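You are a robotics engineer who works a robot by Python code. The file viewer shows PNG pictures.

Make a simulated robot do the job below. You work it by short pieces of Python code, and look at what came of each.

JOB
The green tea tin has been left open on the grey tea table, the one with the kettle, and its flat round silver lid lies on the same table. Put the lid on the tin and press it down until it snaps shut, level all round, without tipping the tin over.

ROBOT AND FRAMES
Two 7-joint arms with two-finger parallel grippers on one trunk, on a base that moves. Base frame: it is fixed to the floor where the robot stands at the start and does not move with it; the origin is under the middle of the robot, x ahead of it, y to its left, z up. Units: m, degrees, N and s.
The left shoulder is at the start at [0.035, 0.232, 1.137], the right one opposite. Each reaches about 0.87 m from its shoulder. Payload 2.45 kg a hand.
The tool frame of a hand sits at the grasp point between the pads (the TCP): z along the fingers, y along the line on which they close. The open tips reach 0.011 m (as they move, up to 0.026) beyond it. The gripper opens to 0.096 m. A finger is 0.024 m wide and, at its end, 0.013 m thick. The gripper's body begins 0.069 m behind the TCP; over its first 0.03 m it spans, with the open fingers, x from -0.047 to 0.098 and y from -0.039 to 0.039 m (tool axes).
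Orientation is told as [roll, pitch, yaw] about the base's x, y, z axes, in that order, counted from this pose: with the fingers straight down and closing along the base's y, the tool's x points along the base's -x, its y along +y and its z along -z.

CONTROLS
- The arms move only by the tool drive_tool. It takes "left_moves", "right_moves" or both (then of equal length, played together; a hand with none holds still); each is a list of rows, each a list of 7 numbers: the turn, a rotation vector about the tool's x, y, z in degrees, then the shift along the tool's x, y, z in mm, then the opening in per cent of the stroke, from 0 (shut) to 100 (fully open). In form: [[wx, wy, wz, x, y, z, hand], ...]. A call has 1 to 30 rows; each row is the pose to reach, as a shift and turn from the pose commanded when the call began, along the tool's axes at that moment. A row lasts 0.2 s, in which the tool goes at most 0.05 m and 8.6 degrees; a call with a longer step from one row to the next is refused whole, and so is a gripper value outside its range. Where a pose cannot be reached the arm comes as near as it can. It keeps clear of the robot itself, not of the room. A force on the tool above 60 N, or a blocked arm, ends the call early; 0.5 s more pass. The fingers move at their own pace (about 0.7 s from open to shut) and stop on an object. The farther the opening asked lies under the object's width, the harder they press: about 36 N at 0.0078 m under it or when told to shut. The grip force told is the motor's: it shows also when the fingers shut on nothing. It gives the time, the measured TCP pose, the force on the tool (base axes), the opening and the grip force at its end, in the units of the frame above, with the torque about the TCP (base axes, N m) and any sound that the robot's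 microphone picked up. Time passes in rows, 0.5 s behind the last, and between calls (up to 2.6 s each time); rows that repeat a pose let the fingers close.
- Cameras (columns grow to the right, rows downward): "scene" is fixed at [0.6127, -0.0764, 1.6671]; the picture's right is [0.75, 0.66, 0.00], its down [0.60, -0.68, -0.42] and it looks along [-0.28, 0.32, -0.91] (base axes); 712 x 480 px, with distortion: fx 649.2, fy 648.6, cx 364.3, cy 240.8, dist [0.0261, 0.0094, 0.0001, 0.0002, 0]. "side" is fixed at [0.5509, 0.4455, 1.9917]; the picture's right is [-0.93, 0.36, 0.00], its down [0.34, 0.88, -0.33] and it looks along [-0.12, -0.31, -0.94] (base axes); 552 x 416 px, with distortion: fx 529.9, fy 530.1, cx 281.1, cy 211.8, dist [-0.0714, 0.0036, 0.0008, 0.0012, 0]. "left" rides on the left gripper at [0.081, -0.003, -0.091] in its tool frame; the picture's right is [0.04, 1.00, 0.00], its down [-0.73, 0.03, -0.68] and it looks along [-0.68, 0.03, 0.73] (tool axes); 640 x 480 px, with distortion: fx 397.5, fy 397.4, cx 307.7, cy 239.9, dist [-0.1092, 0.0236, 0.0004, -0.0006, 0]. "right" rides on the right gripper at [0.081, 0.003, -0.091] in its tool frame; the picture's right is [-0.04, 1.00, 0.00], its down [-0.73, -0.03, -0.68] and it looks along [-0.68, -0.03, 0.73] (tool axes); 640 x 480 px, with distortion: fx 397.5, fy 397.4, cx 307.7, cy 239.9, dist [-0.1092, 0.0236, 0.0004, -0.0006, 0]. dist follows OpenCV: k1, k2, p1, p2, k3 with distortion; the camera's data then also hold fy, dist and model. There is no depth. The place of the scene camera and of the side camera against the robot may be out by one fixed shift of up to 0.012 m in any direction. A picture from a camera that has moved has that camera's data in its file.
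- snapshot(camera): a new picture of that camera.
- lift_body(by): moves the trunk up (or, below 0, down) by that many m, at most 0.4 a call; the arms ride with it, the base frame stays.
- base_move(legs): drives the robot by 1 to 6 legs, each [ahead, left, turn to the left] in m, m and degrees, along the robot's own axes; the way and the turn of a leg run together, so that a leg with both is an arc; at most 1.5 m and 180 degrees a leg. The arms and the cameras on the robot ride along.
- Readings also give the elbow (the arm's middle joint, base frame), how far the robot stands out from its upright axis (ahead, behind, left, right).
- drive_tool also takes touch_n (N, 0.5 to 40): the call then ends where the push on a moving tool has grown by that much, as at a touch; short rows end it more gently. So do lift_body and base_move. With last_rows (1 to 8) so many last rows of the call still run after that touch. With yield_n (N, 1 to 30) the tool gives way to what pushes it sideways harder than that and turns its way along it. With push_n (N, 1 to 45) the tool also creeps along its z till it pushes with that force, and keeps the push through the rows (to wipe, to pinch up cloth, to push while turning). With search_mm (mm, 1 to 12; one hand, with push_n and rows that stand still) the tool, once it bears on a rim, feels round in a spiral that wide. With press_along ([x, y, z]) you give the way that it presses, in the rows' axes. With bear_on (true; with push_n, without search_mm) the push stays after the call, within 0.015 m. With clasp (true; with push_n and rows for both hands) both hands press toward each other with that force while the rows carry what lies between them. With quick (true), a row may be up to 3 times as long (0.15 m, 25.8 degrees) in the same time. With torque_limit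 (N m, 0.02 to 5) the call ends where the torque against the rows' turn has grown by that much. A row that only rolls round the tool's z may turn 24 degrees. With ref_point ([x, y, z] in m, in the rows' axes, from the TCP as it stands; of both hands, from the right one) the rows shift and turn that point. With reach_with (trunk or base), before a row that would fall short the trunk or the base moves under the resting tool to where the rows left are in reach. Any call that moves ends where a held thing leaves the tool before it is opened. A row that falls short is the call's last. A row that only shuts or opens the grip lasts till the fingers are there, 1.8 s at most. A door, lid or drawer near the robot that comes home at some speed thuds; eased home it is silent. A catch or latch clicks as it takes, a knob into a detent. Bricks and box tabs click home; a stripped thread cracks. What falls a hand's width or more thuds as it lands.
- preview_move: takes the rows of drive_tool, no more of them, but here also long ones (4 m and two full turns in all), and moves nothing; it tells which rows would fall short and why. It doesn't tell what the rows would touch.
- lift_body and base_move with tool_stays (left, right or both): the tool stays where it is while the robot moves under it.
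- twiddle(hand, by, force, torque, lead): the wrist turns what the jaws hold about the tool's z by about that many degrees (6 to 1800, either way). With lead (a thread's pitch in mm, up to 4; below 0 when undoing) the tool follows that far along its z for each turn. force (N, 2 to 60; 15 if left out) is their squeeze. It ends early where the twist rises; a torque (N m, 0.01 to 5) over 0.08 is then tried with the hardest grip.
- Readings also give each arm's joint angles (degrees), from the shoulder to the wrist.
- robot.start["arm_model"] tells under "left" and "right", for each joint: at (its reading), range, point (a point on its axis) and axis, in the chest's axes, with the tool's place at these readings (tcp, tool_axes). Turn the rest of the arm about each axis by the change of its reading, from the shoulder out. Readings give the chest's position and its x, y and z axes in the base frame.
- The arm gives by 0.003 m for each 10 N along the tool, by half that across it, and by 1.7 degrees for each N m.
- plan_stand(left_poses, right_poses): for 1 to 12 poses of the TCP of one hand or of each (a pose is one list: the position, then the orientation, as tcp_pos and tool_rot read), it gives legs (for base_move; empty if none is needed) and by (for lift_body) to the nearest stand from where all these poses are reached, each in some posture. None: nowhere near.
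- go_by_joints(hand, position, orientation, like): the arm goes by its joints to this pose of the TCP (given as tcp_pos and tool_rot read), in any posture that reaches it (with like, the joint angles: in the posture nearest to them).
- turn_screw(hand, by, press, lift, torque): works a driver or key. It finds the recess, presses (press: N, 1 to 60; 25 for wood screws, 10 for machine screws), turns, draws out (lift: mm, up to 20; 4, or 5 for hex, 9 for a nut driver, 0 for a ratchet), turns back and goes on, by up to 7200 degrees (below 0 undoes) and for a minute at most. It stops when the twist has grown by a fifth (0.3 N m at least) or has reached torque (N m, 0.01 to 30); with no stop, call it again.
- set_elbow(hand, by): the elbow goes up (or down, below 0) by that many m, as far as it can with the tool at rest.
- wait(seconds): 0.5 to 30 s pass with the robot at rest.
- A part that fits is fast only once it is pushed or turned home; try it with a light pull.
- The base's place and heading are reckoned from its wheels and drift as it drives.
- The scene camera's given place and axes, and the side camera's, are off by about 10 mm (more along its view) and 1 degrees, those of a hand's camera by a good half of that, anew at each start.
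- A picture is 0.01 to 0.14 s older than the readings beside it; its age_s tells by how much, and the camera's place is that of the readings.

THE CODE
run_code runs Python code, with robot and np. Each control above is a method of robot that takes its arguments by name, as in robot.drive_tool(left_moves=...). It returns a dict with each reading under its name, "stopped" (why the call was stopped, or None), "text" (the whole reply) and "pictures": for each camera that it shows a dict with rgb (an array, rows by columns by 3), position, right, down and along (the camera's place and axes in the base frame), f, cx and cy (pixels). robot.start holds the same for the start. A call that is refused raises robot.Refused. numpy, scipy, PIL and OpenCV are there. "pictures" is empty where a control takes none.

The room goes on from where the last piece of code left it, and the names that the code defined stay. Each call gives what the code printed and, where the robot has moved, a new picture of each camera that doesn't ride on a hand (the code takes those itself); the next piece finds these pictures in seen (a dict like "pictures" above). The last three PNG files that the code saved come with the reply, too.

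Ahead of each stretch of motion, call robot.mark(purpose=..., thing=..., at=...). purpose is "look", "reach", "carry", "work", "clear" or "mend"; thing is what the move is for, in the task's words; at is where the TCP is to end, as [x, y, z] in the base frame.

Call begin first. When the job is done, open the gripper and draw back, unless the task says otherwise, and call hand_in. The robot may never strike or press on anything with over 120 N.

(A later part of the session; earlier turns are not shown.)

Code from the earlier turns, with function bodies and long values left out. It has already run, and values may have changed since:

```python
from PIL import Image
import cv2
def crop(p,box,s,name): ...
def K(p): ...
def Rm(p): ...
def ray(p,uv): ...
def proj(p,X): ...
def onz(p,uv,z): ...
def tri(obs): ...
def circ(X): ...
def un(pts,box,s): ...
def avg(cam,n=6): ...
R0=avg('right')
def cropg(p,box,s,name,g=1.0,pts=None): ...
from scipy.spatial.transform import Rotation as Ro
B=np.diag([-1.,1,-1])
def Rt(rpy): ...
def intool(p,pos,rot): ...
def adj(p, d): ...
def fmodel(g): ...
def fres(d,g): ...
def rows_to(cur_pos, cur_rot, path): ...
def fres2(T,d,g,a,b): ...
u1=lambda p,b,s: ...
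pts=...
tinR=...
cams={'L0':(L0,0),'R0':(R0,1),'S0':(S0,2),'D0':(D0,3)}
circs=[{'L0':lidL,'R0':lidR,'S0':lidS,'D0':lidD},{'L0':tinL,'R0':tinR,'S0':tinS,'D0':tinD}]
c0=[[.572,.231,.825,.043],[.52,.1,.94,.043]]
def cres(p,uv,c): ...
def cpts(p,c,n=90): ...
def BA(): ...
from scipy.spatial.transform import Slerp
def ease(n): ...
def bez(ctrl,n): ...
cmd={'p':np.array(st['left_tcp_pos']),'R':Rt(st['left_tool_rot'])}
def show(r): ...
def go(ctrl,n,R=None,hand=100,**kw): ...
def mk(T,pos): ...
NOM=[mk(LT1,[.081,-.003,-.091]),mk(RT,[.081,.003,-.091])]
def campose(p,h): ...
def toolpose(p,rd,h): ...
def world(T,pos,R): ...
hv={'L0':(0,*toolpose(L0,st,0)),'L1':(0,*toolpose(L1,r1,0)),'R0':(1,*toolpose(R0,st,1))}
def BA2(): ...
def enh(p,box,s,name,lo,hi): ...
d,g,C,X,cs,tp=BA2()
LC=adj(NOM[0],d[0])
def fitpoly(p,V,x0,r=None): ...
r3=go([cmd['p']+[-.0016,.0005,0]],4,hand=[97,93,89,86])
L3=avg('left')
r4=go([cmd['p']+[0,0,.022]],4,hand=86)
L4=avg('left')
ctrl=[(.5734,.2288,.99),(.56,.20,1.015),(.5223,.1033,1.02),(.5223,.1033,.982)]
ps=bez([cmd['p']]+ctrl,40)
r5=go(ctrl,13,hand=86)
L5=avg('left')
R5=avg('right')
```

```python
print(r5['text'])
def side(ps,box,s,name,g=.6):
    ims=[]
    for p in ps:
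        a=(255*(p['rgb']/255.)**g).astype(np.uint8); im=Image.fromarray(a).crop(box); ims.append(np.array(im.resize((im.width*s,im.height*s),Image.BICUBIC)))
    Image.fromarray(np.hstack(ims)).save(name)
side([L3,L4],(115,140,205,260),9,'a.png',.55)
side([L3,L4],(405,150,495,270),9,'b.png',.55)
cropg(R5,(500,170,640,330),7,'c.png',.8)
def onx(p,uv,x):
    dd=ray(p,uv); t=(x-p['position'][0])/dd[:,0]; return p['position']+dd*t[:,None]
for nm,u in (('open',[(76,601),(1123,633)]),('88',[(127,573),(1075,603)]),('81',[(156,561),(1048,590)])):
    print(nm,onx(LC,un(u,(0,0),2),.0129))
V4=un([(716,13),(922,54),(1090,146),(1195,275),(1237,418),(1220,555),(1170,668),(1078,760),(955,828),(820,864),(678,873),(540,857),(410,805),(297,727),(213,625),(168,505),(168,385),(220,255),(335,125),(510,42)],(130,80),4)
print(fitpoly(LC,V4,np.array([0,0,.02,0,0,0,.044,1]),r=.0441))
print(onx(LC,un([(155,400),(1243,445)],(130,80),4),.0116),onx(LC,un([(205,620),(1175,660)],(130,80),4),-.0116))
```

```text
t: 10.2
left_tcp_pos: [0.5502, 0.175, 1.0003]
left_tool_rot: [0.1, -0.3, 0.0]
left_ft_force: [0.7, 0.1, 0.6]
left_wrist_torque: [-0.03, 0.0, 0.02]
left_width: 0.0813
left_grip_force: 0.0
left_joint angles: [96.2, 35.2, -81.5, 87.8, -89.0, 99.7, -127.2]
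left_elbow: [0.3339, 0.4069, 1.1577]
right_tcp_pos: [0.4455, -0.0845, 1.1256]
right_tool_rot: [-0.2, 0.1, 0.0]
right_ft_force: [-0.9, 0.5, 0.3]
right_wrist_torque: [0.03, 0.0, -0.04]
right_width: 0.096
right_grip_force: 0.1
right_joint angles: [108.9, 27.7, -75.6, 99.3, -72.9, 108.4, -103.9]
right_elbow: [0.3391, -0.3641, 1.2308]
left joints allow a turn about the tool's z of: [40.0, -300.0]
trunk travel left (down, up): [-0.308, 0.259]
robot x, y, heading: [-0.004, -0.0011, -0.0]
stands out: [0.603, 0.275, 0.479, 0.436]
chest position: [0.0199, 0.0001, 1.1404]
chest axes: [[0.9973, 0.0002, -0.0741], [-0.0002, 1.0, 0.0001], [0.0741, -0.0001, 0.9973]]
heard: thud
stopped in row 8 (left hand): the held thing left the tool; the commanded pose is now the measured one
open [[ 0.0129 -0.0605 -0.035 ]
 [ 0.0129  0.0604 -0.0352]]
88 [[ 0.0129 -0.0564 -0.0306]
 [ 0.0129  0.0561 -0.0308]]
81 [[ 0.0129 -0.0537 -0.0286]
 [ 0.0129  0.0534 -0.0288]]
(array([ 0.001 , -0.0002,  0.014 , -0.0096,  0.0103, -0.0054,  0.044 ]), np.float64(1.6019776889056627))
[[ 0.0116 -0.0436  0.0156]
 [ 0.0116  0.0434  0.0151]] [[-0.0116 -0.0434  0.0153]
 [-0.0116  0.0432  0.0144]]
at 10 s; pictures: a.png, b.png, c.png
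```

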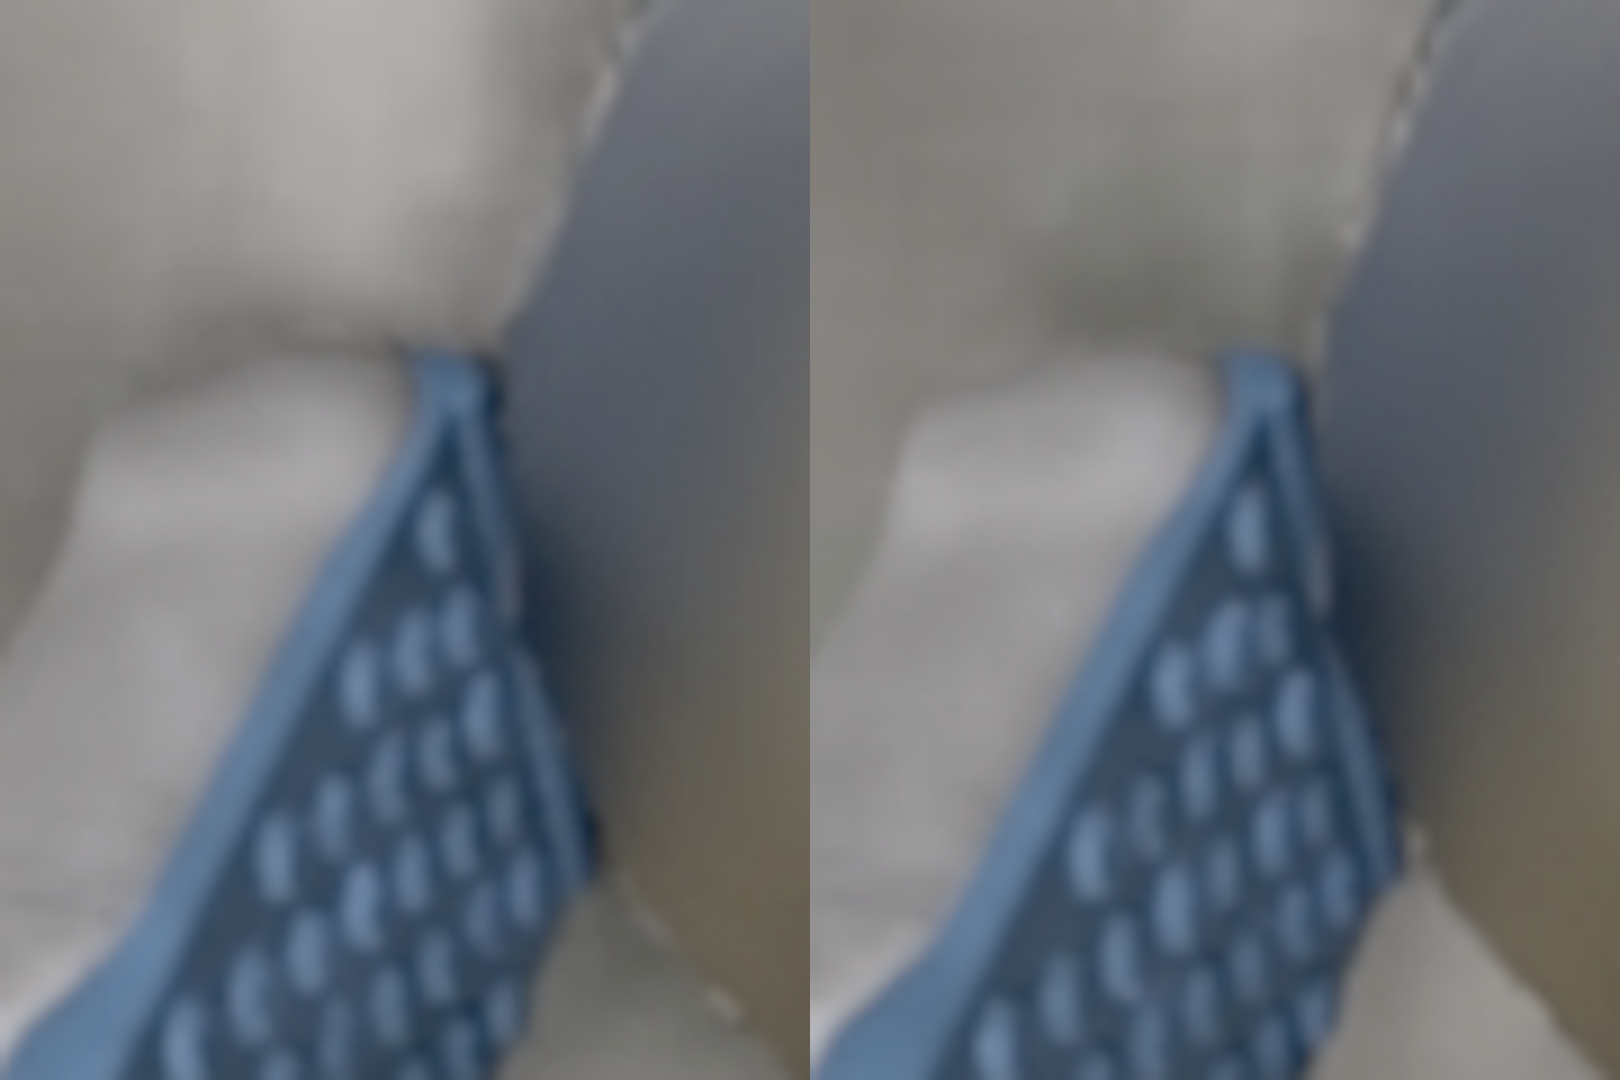

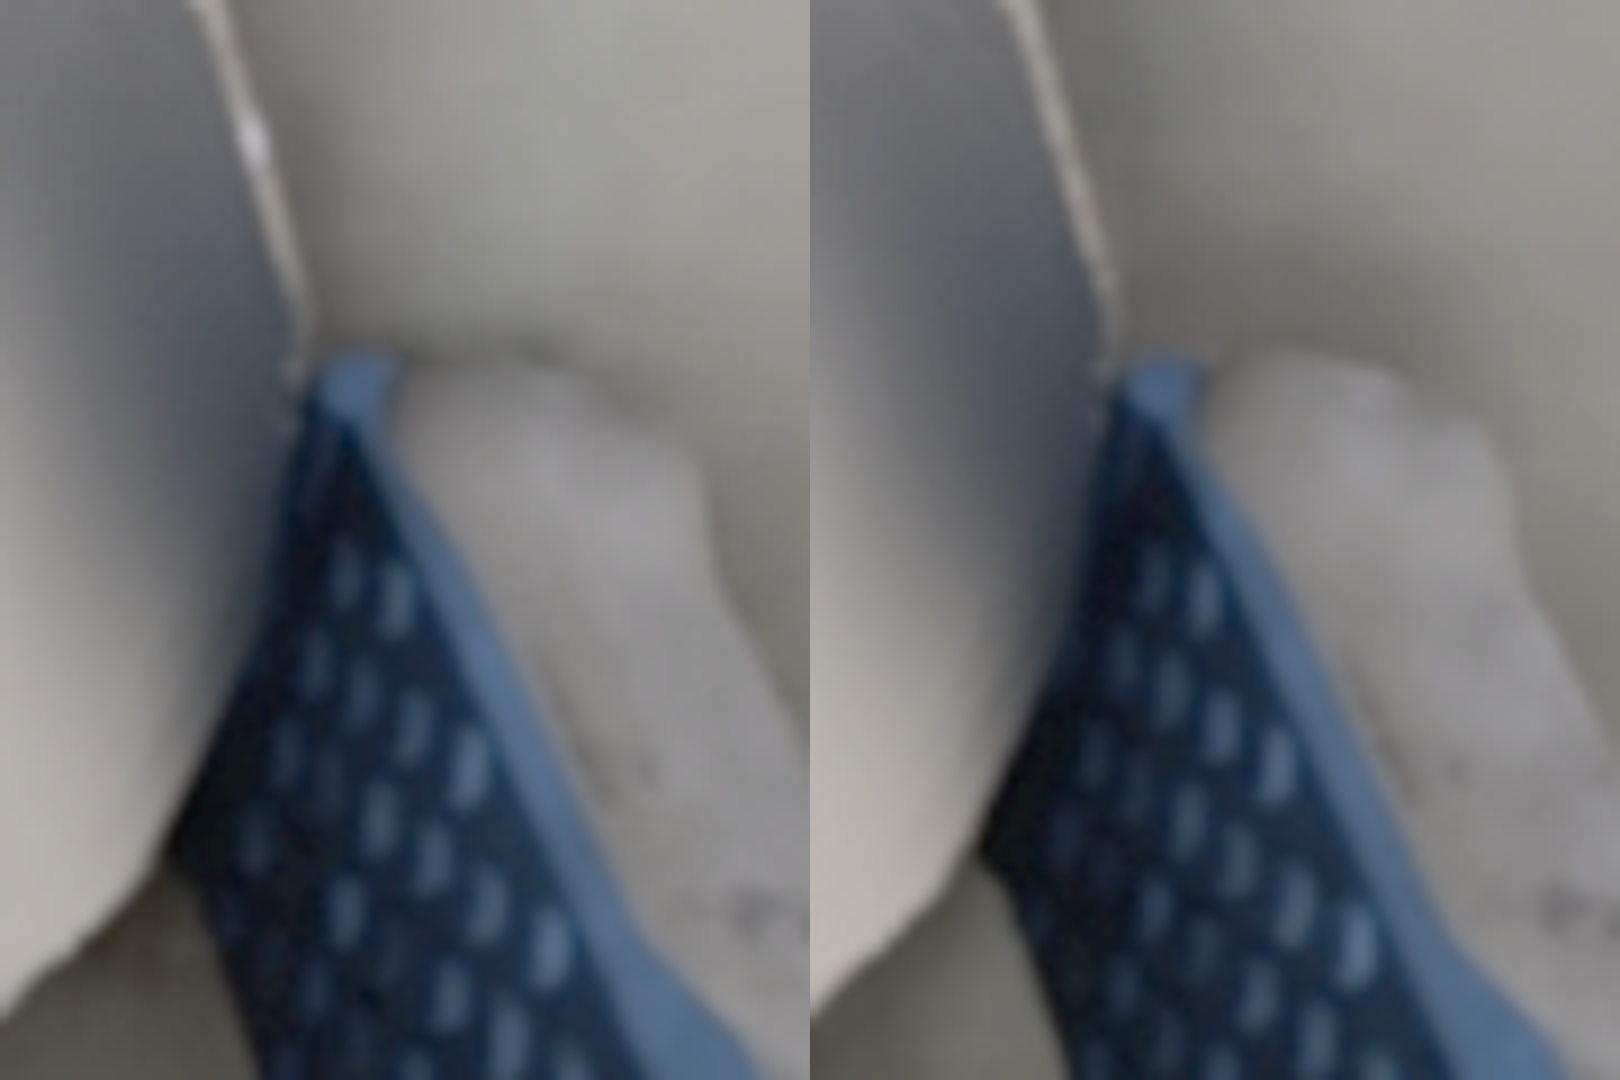

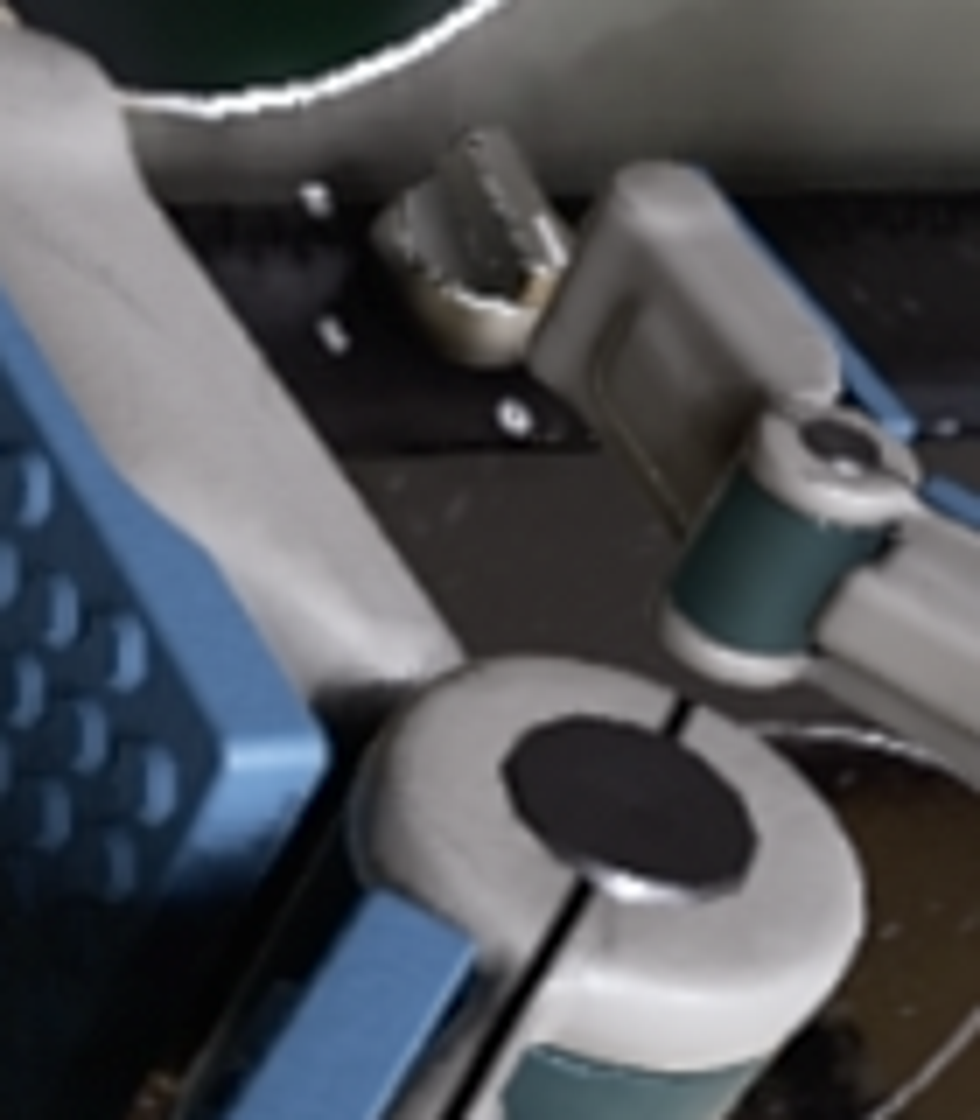

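```python
def shift(p,q,box):
    a=cv2.cvtColor(p['rgb'],cv2.COLOR_RGB2GRAY).astype(np.float32);b=cv2.cvtColor(q['rgb'],cv2.COLOR_RGB2GRAY).astype(np.float32)
    t=a[box[1]:box[3],box[0]:box[2]]; W=np.array([[1,0,box[0]],[0,1,box[1]]],np.float32)
    cc,W=cv2.findTransformECC(t,b,W,cv2.MOTION_TRANSLATION,(3,100,1e-6),None,1); return round(cc,3),W[:,2]-box[:2]
print('lid near',shift(L3,L4,(240,83,380,105)))
print('lid left',shift(L3,L4,(195,95,250,135)),'lid right',shift(L3,L4,(395,115,438,180)))
print('lid far right',shift(L3,L4,(370,245,425,290)))
print('pads',shift(L3,L4,(125,215,165,290)),shift(L3,L4,(445,215,490,300)))
cropg(L5,(270,0,425,145),8,'a.png',.8)
cropg(L5,(0,0,270,190),5,'b.png',.7)
side([L3,L4],(270,65,350,105),10,'c.png',.6)
# silhouettes of grey end and lid's wall
for z in (0.014,0.016,0.018,0.02): print(z,proj(LC,[.0451,0,z]))
```

```text
lid near (0.951, array([-0.0972, -0.1605]))
lid left (0.958, array([ 0.095 , -0.2462])) lid right (0.896, array([-0.085 , -0.3472]))
lid far right (0.973, array([-1.3926,  1.3286]))
pads (0.982, array([ 0.2498, -0.0929])) (0.996, array([-0.2705, -0.2997]))
0.014 [[310.6289  81.6377]]
0.016 [[310.6107  78.8572]]
0.018 [[310.593   76.1599]]
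0.02 [[310.5758  73.5423]]
at 10 s; pictures: a.png, b.png, c.png
```

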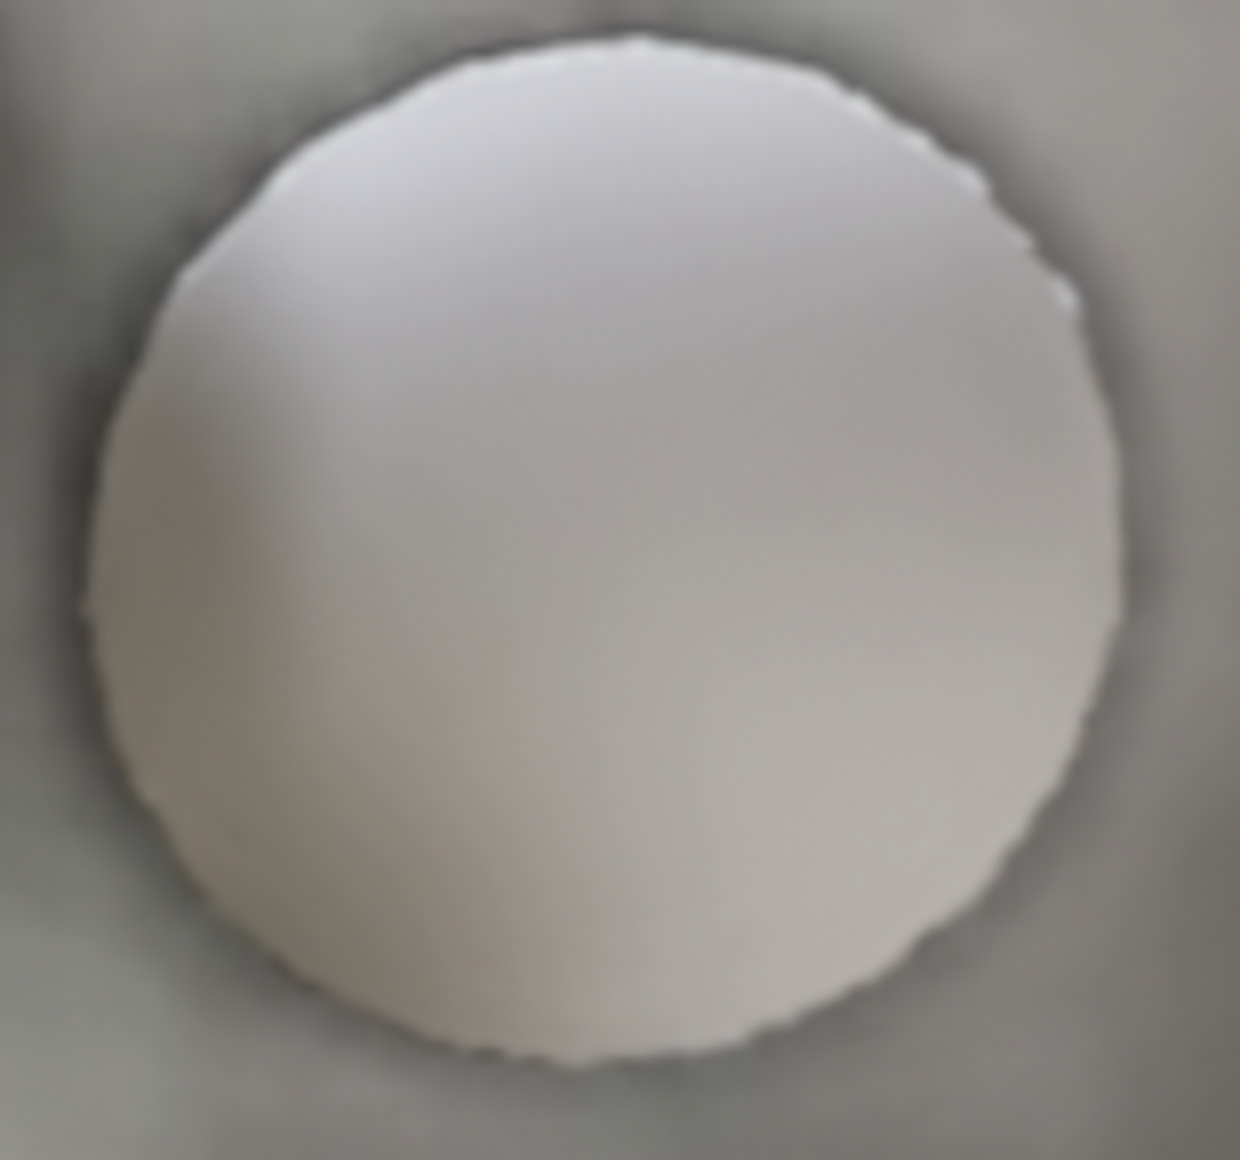

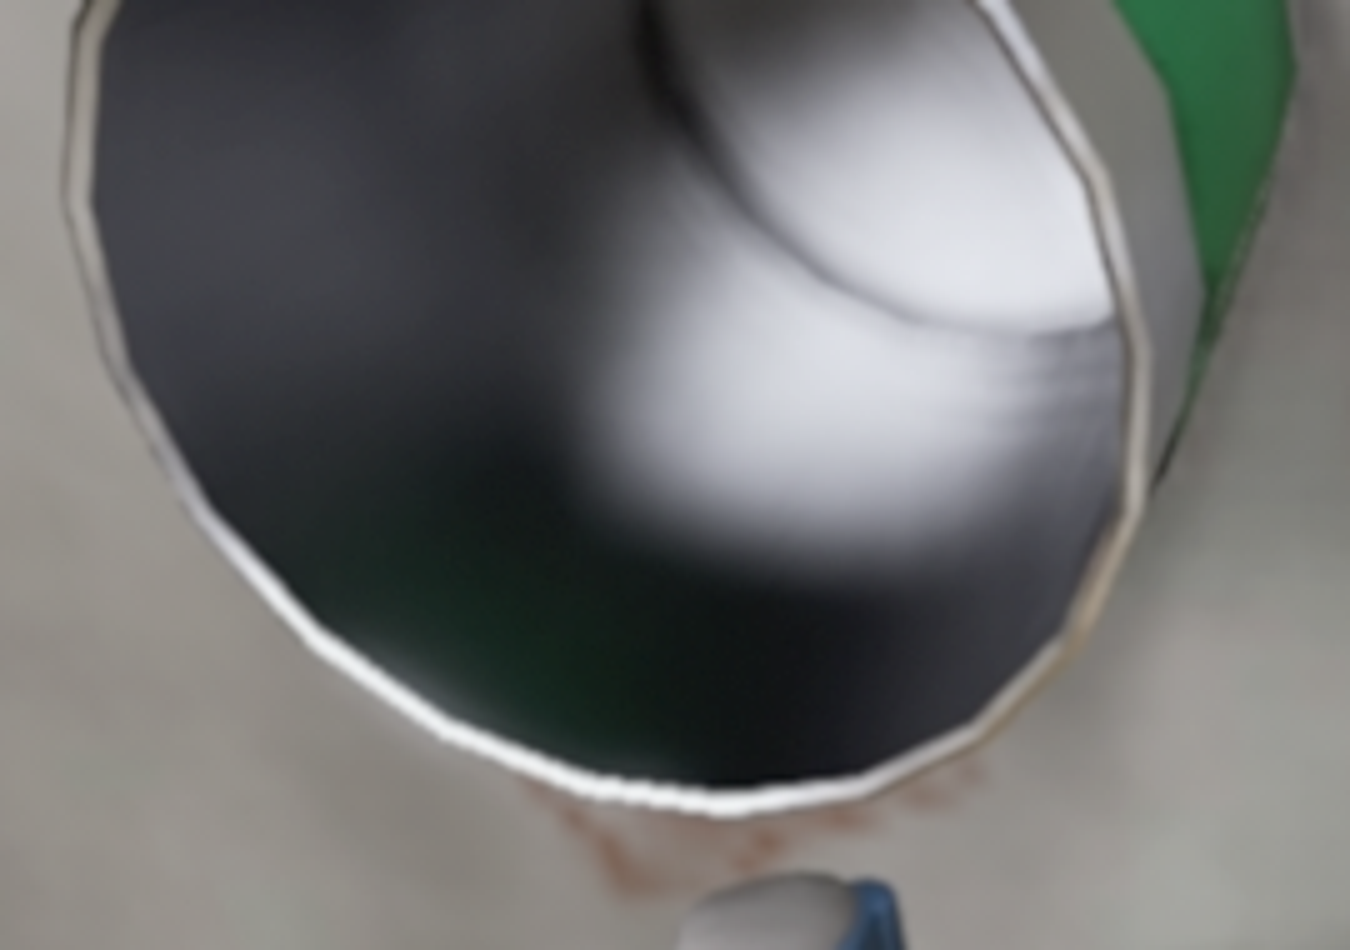

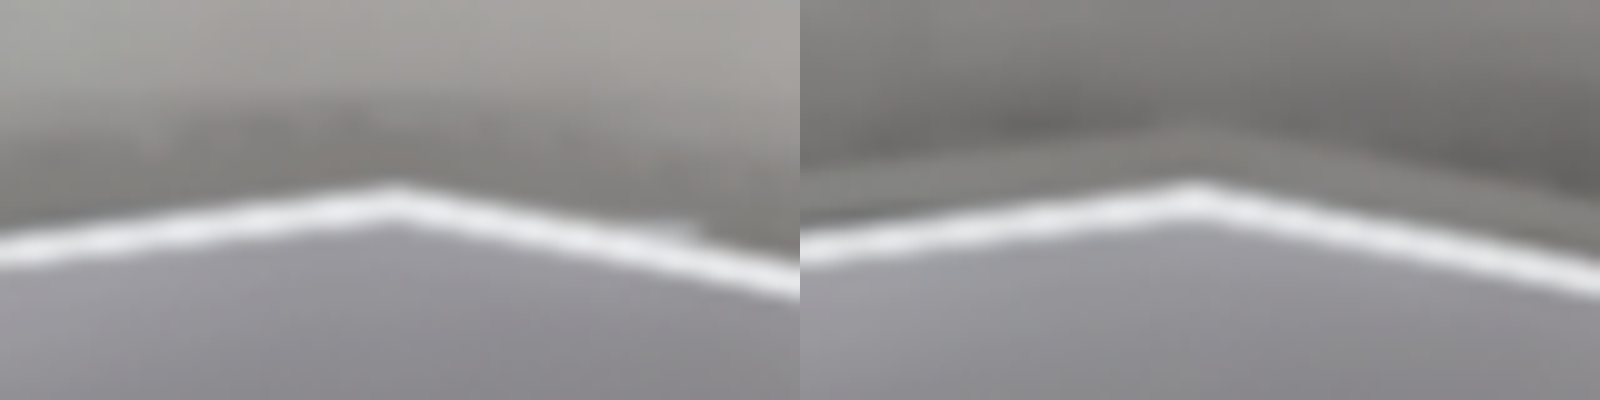

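```python
S5=avg('scene');D5=avg('side')
cropg(R5,(565,185,640,275),12,'a.png',.8)
cropg(L5,(30,165,210,345),6,'b.png',.7)
cropg(S5,(425,305,485,375),14,'c.png',.7)
cams['L5']=(L5,0);hv['L5']=(0,*toolpose(L5,r5,0));cams['R5']=(R5,1);hv['R5']=(1,*toolpose(R5,r5,1))
T5=un([(80,10),(60,195),(105,362),(193,518),(310,647),(443,741),(585,797),(726,817),(862,799),(985,743),(1080,648),(1140,515),(1152,352),(1108,170)],(0,0),5)
circs[1]['L5']=0.79*T5[1:]+0.21*T5[:-1]
for i,u in ((0,(921,908)),(1,(780,825)),(2,(818,704))): pts[i]['L5']=u1(u,(130,20),4)
pts[3]['L5']=u1((610,768),(0,0),2);pts[4]['L5']=u1((746,798),(0,0),2);pts[5]['L5']=u1((858,833),(0,0),2)
for i,u in ((11,(970,772)),(12,(930,797)),(13,(847,821)),(14,(768,845))): pts[i]['L5']=u1(u,(0,0),5)
def track(p,q,uv,h=9):
    x,y=np.round(uv).astype(int); cc,s_=shift(p,q,(x-h,y-h,x+h,y+h)); return uv+s_
for i in (0,1,2): pts[i]['R5']=track(R0,R5,pts[i]['R0'],5); print(pts[i]['R5']-pts[i]['R0'])
s_t=shift(R0,R5,(485,85,590,170))[1];s_s=shift(R0,R5,(385,115,462,198))[1];s_p=shift(R0,R5,(220,80,285,210))[1];print(s_t,s_s,s_p)
circs[1]['R5']=tinR+s_t
for i in range(10,15): pts[i]['R5']=pts[i]['R0']+s_s
for i in (6,7): pts[i]['R5']=pts[i]['R0']+s_p
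lid5=un([(640,33),(730,48),(820,70),(905,122),(980,168),(1078,295),(1100,380),(1120,460),(1123,600),(1100,680),(1068,765),(975,905),(880,975),(790,1022),(720,1052),(580,1068),(440,1045),(300,985),(205,905),(120,765),(85,605),(105,440),(180,275),(290,155),(380,107),(460,65)],(270,0),8)
circs.append({'L5':lid5,'R5':un([(660,294),(720,283),(775,291),(815,325),(841,385),(838,450),(810,510),(785,545)],(440,30),5)});c0.append([.555,.205,.82,.0437])
d,g,C,X,cs,tp=BA2()
LC=adj(NOM[0],d[0])
Xp,e=tri([(cs['L5'],u1((156,561),(0,0),2)),(cs['R5'],u1((838,443),(500,170),7))]);print(e,tp['L5'][1].T@(Xp-tp['L5'][0]),onx(LC,un([(156,561)],(0,0),2),.0129))
```

```text
[0.8719 0.4473]
[0.9515 0.5763]
[0.8363 0.4632]
[1.2534 0.434 ] [1.2666 0.7151] [0.9428 0.416 ]
rms 0.6486884717932266 2.3081115589359857
[[ 0.0011 -0.0033  0.0001  0.1994  0.0422 -0.1846]
 [-0.0025  0.0015  0.0038  0.4541  0.3589 -0.2243]
 [-0.0003 -0.0045 -0.0061  0.5795  0.0674  0.1541]
 [-0.0079 -0.0053  0.0055 -1.2267 -0.3987 -0.7742]]
[ 0.0116  0.0479  0.0492  0.0527 -0.0309  0.0109  0.0129  0.0605 -0.0351
  0.0124  0.051  -0.0374  0.0125  0.0531 -0.0398]
[[0.5731 0.2287 0.8202 0.0436]
 [0.5219 0.1032 0.9362 0.0419]
 [0.522  0.1032 0.8176 0.0419]
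 [0.5629 0.202  0.8193 0.0441]] [[0.0009 0.0004 0.0013 0.0002]
 [0.0008 0.0004 0.0011 0.0001]
 [0.0008 0.0004 0.0013 0.0002]
 [0.0009 0.0005 0.0016 0.0002]]
[[ 0.0002 -0.0001  0.0002 -0.0001  0.0003  0.0002]
 [-0.     -0.0006 -0.0004 -0.0003  0.      0.0007]
 [ 0.0001  0.0004 -0.0001  0.0003 -0.0003 -0.0002]
 [-0.0004  0.0001 -0.0008  0.0004 -0.0002  0.0001]
 [ 0.0002  0.0002  0.0011 -0.0004  0.0002 -0.0007]
 [-0.0001 -0.      0.0001  0.      0.0004 -0.0001]]
[[ 0.6678  0.2196  0.8779]
 [ 0.6639  0.1937  0.8597]
 [ 0.657   0.2018  0.8299]
 [ 0.874   0.1865  0.8809]
 [ 0.9094  0.2674  0.8806]
 [ 0.9615  0.3485  0.8803]
 [ 0.5218 -0.1298  0.8129]
 [ 0.6524 -0.1731  0.8268]
 [ 0.6608  0.6322  0.812 ]
 [ 0.6557  0.2335  0.8274]
 [ 0.5974  0.0896  0.817 ]
 [ 0.6313  0.0896  0.8164]
 [ 0.6352  0.0817  0.817 ]
 [ 0.6399  0.068   0.8167]
 [ 0.6451  0.054   0.8167]]
[array([-0. , -1.2]), array([0.1, 0.4])] [ 0.012  -0.0544 -0.0275] [[ 0.0129 -0.0536 -0.0287]]
at 10 s; pictures: a.png, b.png, c.png
```

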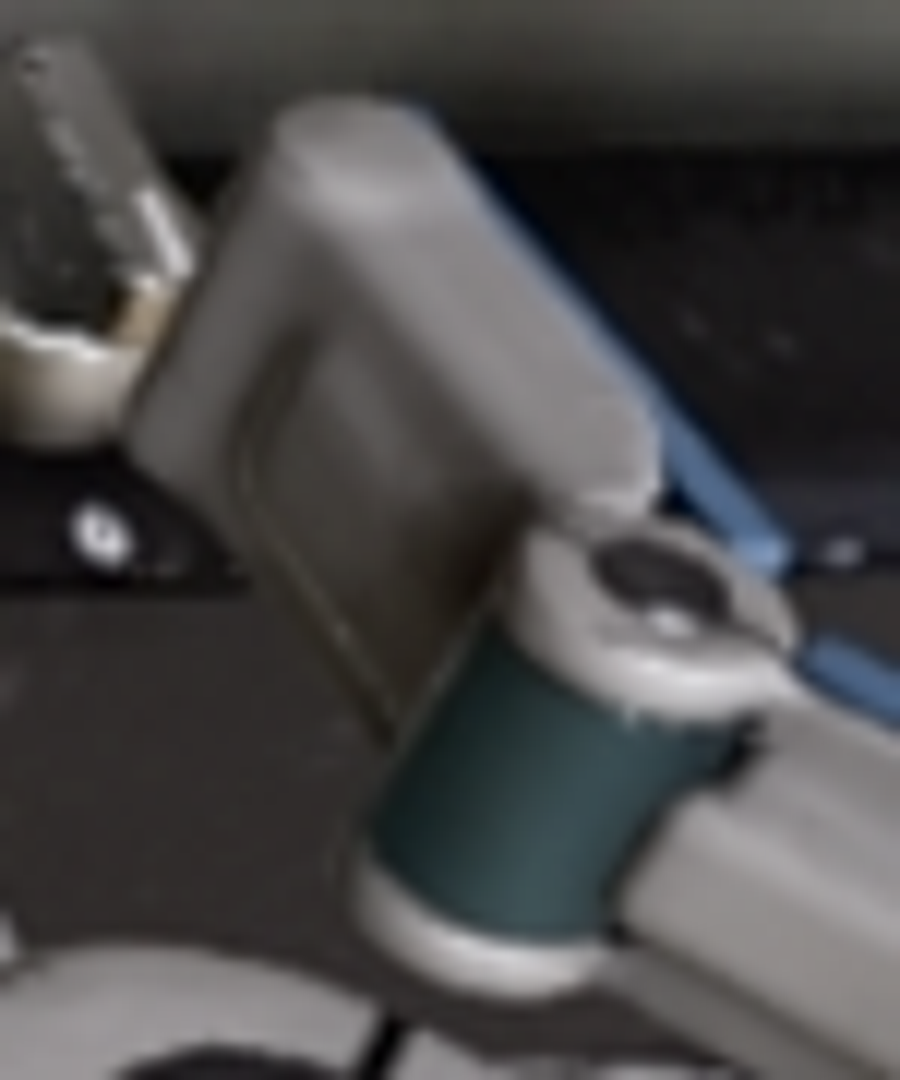

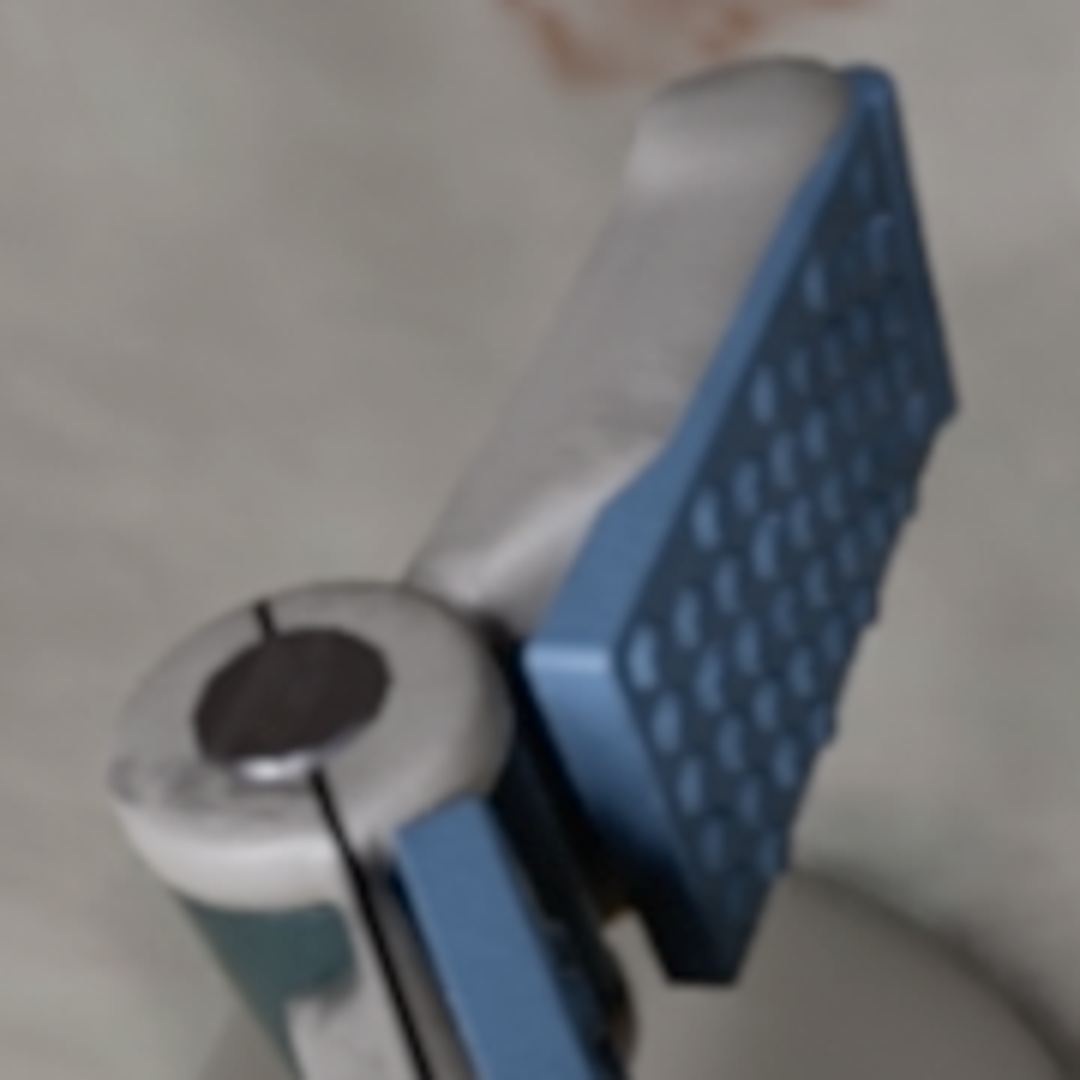

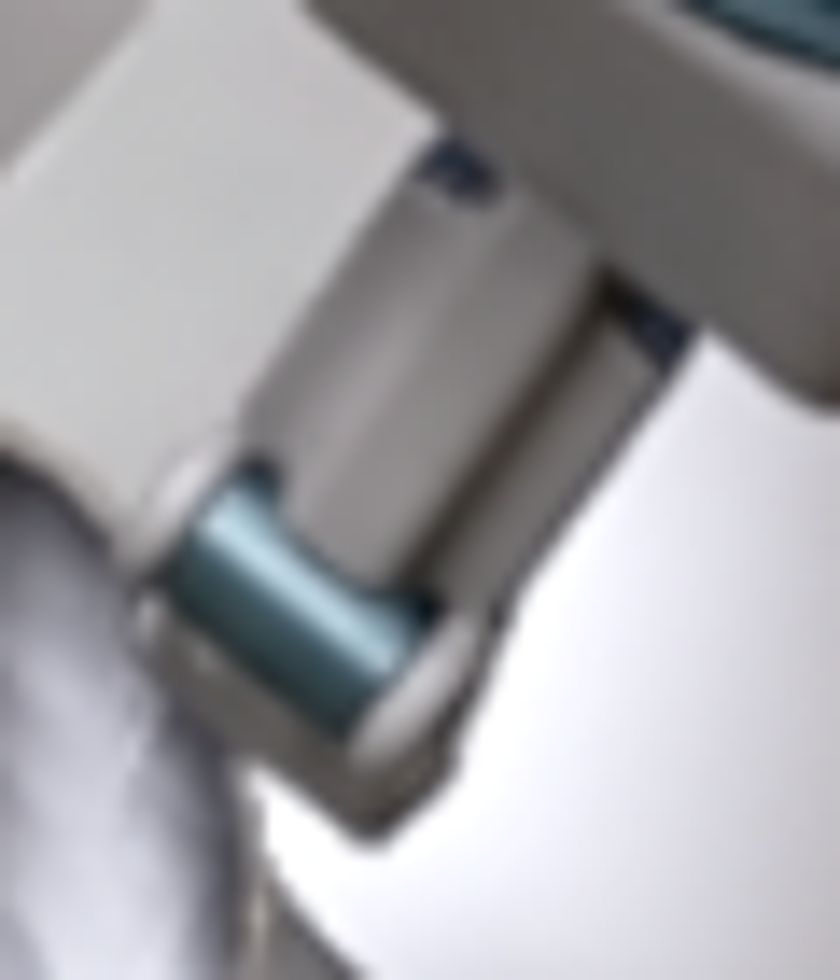

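```python
for nm,a,b,x in (('tip outer',(845,68),(402,97),.0116),('tip inner',(888,70),(425,100),.0116),('base inner',(612,657),(790,552),.0116),('pivot',(291,697),(660,585),.0129),('prox',(478,795),(835,635),.0124),('prox2',(397,832),(795,660),.0125)):
    ua=u1(a,(30,165),6)
    Xp,e=tri([(cs['L5'],ua),(cs['R5'],u1(b,(565,185),12))]);Xt=tp['L5'][1].T@(Xp-tp['L5'][0]);Xo=onx(LC,ua,x)[0]
    print(nm,e,Xt,Xo,np.linalg.norm(Xt-LC['position'])/np.linalg.norm(Xo-LC['position']))
# right camera in the left tool frame
q=dict(cs['R5']);Rr=tp['L5'][1];q['position']=Rr.T@(q['position']-tp['L5'][0])
for k in('right','down','along'): q[k]=Rr.T@q[k]
print(q['position'])
print('grey end near',onx(q,un([(402,100),(340,95),(290,108),(272,135),(320,215)],(565,185),12),.012))
print('grey end far',onx(q,un([(128,435),(140,470),(230,570)],(565,185),12),-.012))
print('grey L5',onx(LC,un([(845,75),(780,56),(700,72),(645,110),(620,200),(800,190),(843,120)],(30,165),6),.012))
```

```text
tip outer [array([ 0.1, -1.8]), array([-0.1,  0.7])] [ 0.0117 -0.0437  0.0186] [ 0.0116 -0.0435  0.0178] 1.0050140682485156
tip inner [array([ 0. , -1.5]), array([-0. ,  0.6])] [ 0.0112 -0.0416  0.0191] [ 0.0116 -0.0412  0.0177] 1.011008839639158
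base inner [array([-0. , -0.8]), array([0. , 0.3])] [ 0.0104 -0.0427 -0.0236] [ 0.0116 -0.042  -0.0249] 1.0182782994061228
pivot [array([-0. , -0.8]), array([0. , 0.3])] [ 0.0119 -0.0543 -0.0277] [ 0.0129 -0.0534 -0.0288] 1.0164677307359165
prox [array([-0.1, -1.2]), array([0.1, 0.4])] [ 0.0111 -0.0453 -0.0315] [ 0.0124 -0.0444 -0.0329] 1.0205590106420692
prox2 [array([-0.1, -1.5]), array([0.1, 0.5])] [ 0.0105 -0.0483 -0.0329] [ 0.0125 -0.0468 -0.0349] 1.0321615074026416
[ 0.182  -0.2585 -0.2167]
grey end near [[ 0.012  -0.0437  0.0188]
 [ 0.012  -0.0476  0.0194]
 [ 0.012  -0.0519  0.0181]
 [ 0.012  -0.0547  0.0152]
 [ 0.012  -0.056   0.0069]]
grey end far [[-0.012  -0.0544  0.0149]
 [-0.012  -0.0554  0.0114]
 [-0.012  -0.0544  0.0014]]
grey L5 [[ 0.012  -0.0431  0.0165]
 [ 0.012  -0.0471  0.0181]
 [ 0.012  -0.051   0.0164]
 [ 0.012  -0.0528  0.0128]
 [ 0.012  -0.0515  0.005 ]
 [ 0.012  -0.0427  0.0063]
 [ 0.012  -0.0421  0.0124]]
at 10 s; pictures: none, as the robot has not moved
```

```python
V5=un([(640,33),(820,70),(980,168),(1078,295),(1120,460),(1123,610),(1068,765),(975,905),(580,1068),(205,905),(120,765),(85,605),(105,440),(180,275),(290,155),(460,65)],(270,0),8)
W=onz(cs['L5'],V5,C[0,2]);cc,rr=circ(W);print(cc,rr)
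a=np.degrees(np.arctan2(W[:,1]-cc[1],W[:,0]-cc[0]));print(np.round(a%18,1),np.degrees(np.angle(np.exp(1j*np.radians(a*20)).mean()))/20)
lidp=circ(onz(cs['L5'],lid5,C[0,2]))[0];tin=C[1,:2].copy();print(lidp)
def boxd(p,lo,hi): return np.linalg.norm(np.maximum(0,np.maximum(np.array(lo)-p,p-np.array(hi))))
for yaw in (0,10,14,16,18,22):
    t=(Rt([0,0,yaw]).T@np.r_[tin-lidp,0])[:2]
    print(yaw,'knuckle',round(boxd(t,(-.014,-.070),(.014,.070))-.0425,4),'body box',round(boxd(t,(-.047,-.039),(.098,.039))-.0425,4))
print(onx(LC,un([(42,880),(50,820),(120,985)],(0,170),6),.011))
```

```text
[0.5625 0.202 ] 0.04403534378624582
[2.2 1.7 0.2 1.3 0.9 2.1 1.5 0.2 2.5 5.5 4.  3.2 3.  1.9 3.5 2.3] 2.2232515411787848
[0.5626 0.2019]
0 knuckle -0.0033 body box 0.0173
10 knuckle 0.0052 body box 0.0087
14 knuckle 0.0094 body box 0.0045
16 knuckle 0.0116 body box 0.0022
18 knuckle 0.0138 body box -0.0001
22 knuckle 0.0185 body box -0.0052
[[ 0.011  -0.0671 -0.0387]
 [ 0.011  -0.0684 -0.0359]
 [ 0.011  -0.0616 -0.043 ]]
at 10 s; pictures: none, as the robot has not moved
```

```python
cmd['p']=tp['L5'][0].copy();cmd['R']=tp['L5'][1].copy()
print(cmd['p'],Ro.from_matrix(cmd['R']@B).as_euler('xyz',degrees=True))
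RY=Rt([0,0,11.5])
robot.mark(purpose='mend',thing='flat round silver lid',at=[0.5622,0.2019,0.833])
n=12
ps=bez([cmd['p'],(.5622,.204,.99),(.5622,.2025,.975),(.5622,.2019,.96),(.5622,.2019,.94),(.5622,.2019,.845)],n)
sl=Slerp([0,1],Ro.from_matrix([cmd['R'],RY]))(np.r_[ease(5),np.ones(n-5)]).as_matrix()
print(ps)
r6=robot.drive_tool(left_moves=rows_to(cmd['p'],cmd['R'],list(zip(ps,sl,[100]*n))))
cmd['p']=ps[-1].copy();cmd['R']=RY
show(r6)
L6=avg('left'); print(campose(L6,0)[0])
Image.fromarray(L6['rgb']).resize((1280,960),Image.BICUBIC).save('a.png')
cropg(L6,(130,60,490,320),4,'b.png',0.7)
```

```text
[0.551  0.1752 1.0005] [ 0.1429 -0.2141 -0.0507]
[[0.5521 0.1781 0.9994]
 [0.5552 0.1859 0.9955]
 [0.5591 0.1956 0.9865]
 [0.5615 0.201  0.9703]
 [0.5621 0.2019 0.9506]
 [0.5622 0.202  0.9296]
 [0.5622 0.2019 0.9087]
 [0.5622 0.2019 0.8889]
 [0.5622 0.2019 0.8714]
 [0.5622 0.2019 0.8575]
 [0.5622 0.2019 0.8483]
 [0.5622 0.2019 0.845 ]]
t 13.1
stopped None
left_tcp_pos [0.562, 0.2034, 0.8451]
left_tool_rot [0.2, -0.1, 11.4]
left_ft_force [0.4, -0.3, -0.5]
left_wrist_torque [0.0, 0.01, -0.06]
left_width 0.096
left_grip_force 0.0
left_joint angles [82.7, 36.8, -86.7, 84.4, -99.0, 85.6, -120.9]
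right_tcp_pos [0.4452, -0.0836, 1.127]
right_tool_rot [-0.2, 0.1, 0.0]
chest position [0.0206, 0.0014, 1.1403]
[0.5617 0.2031 0.8437]
at 13 s; pictures: scene, side, a.png, b.png
```

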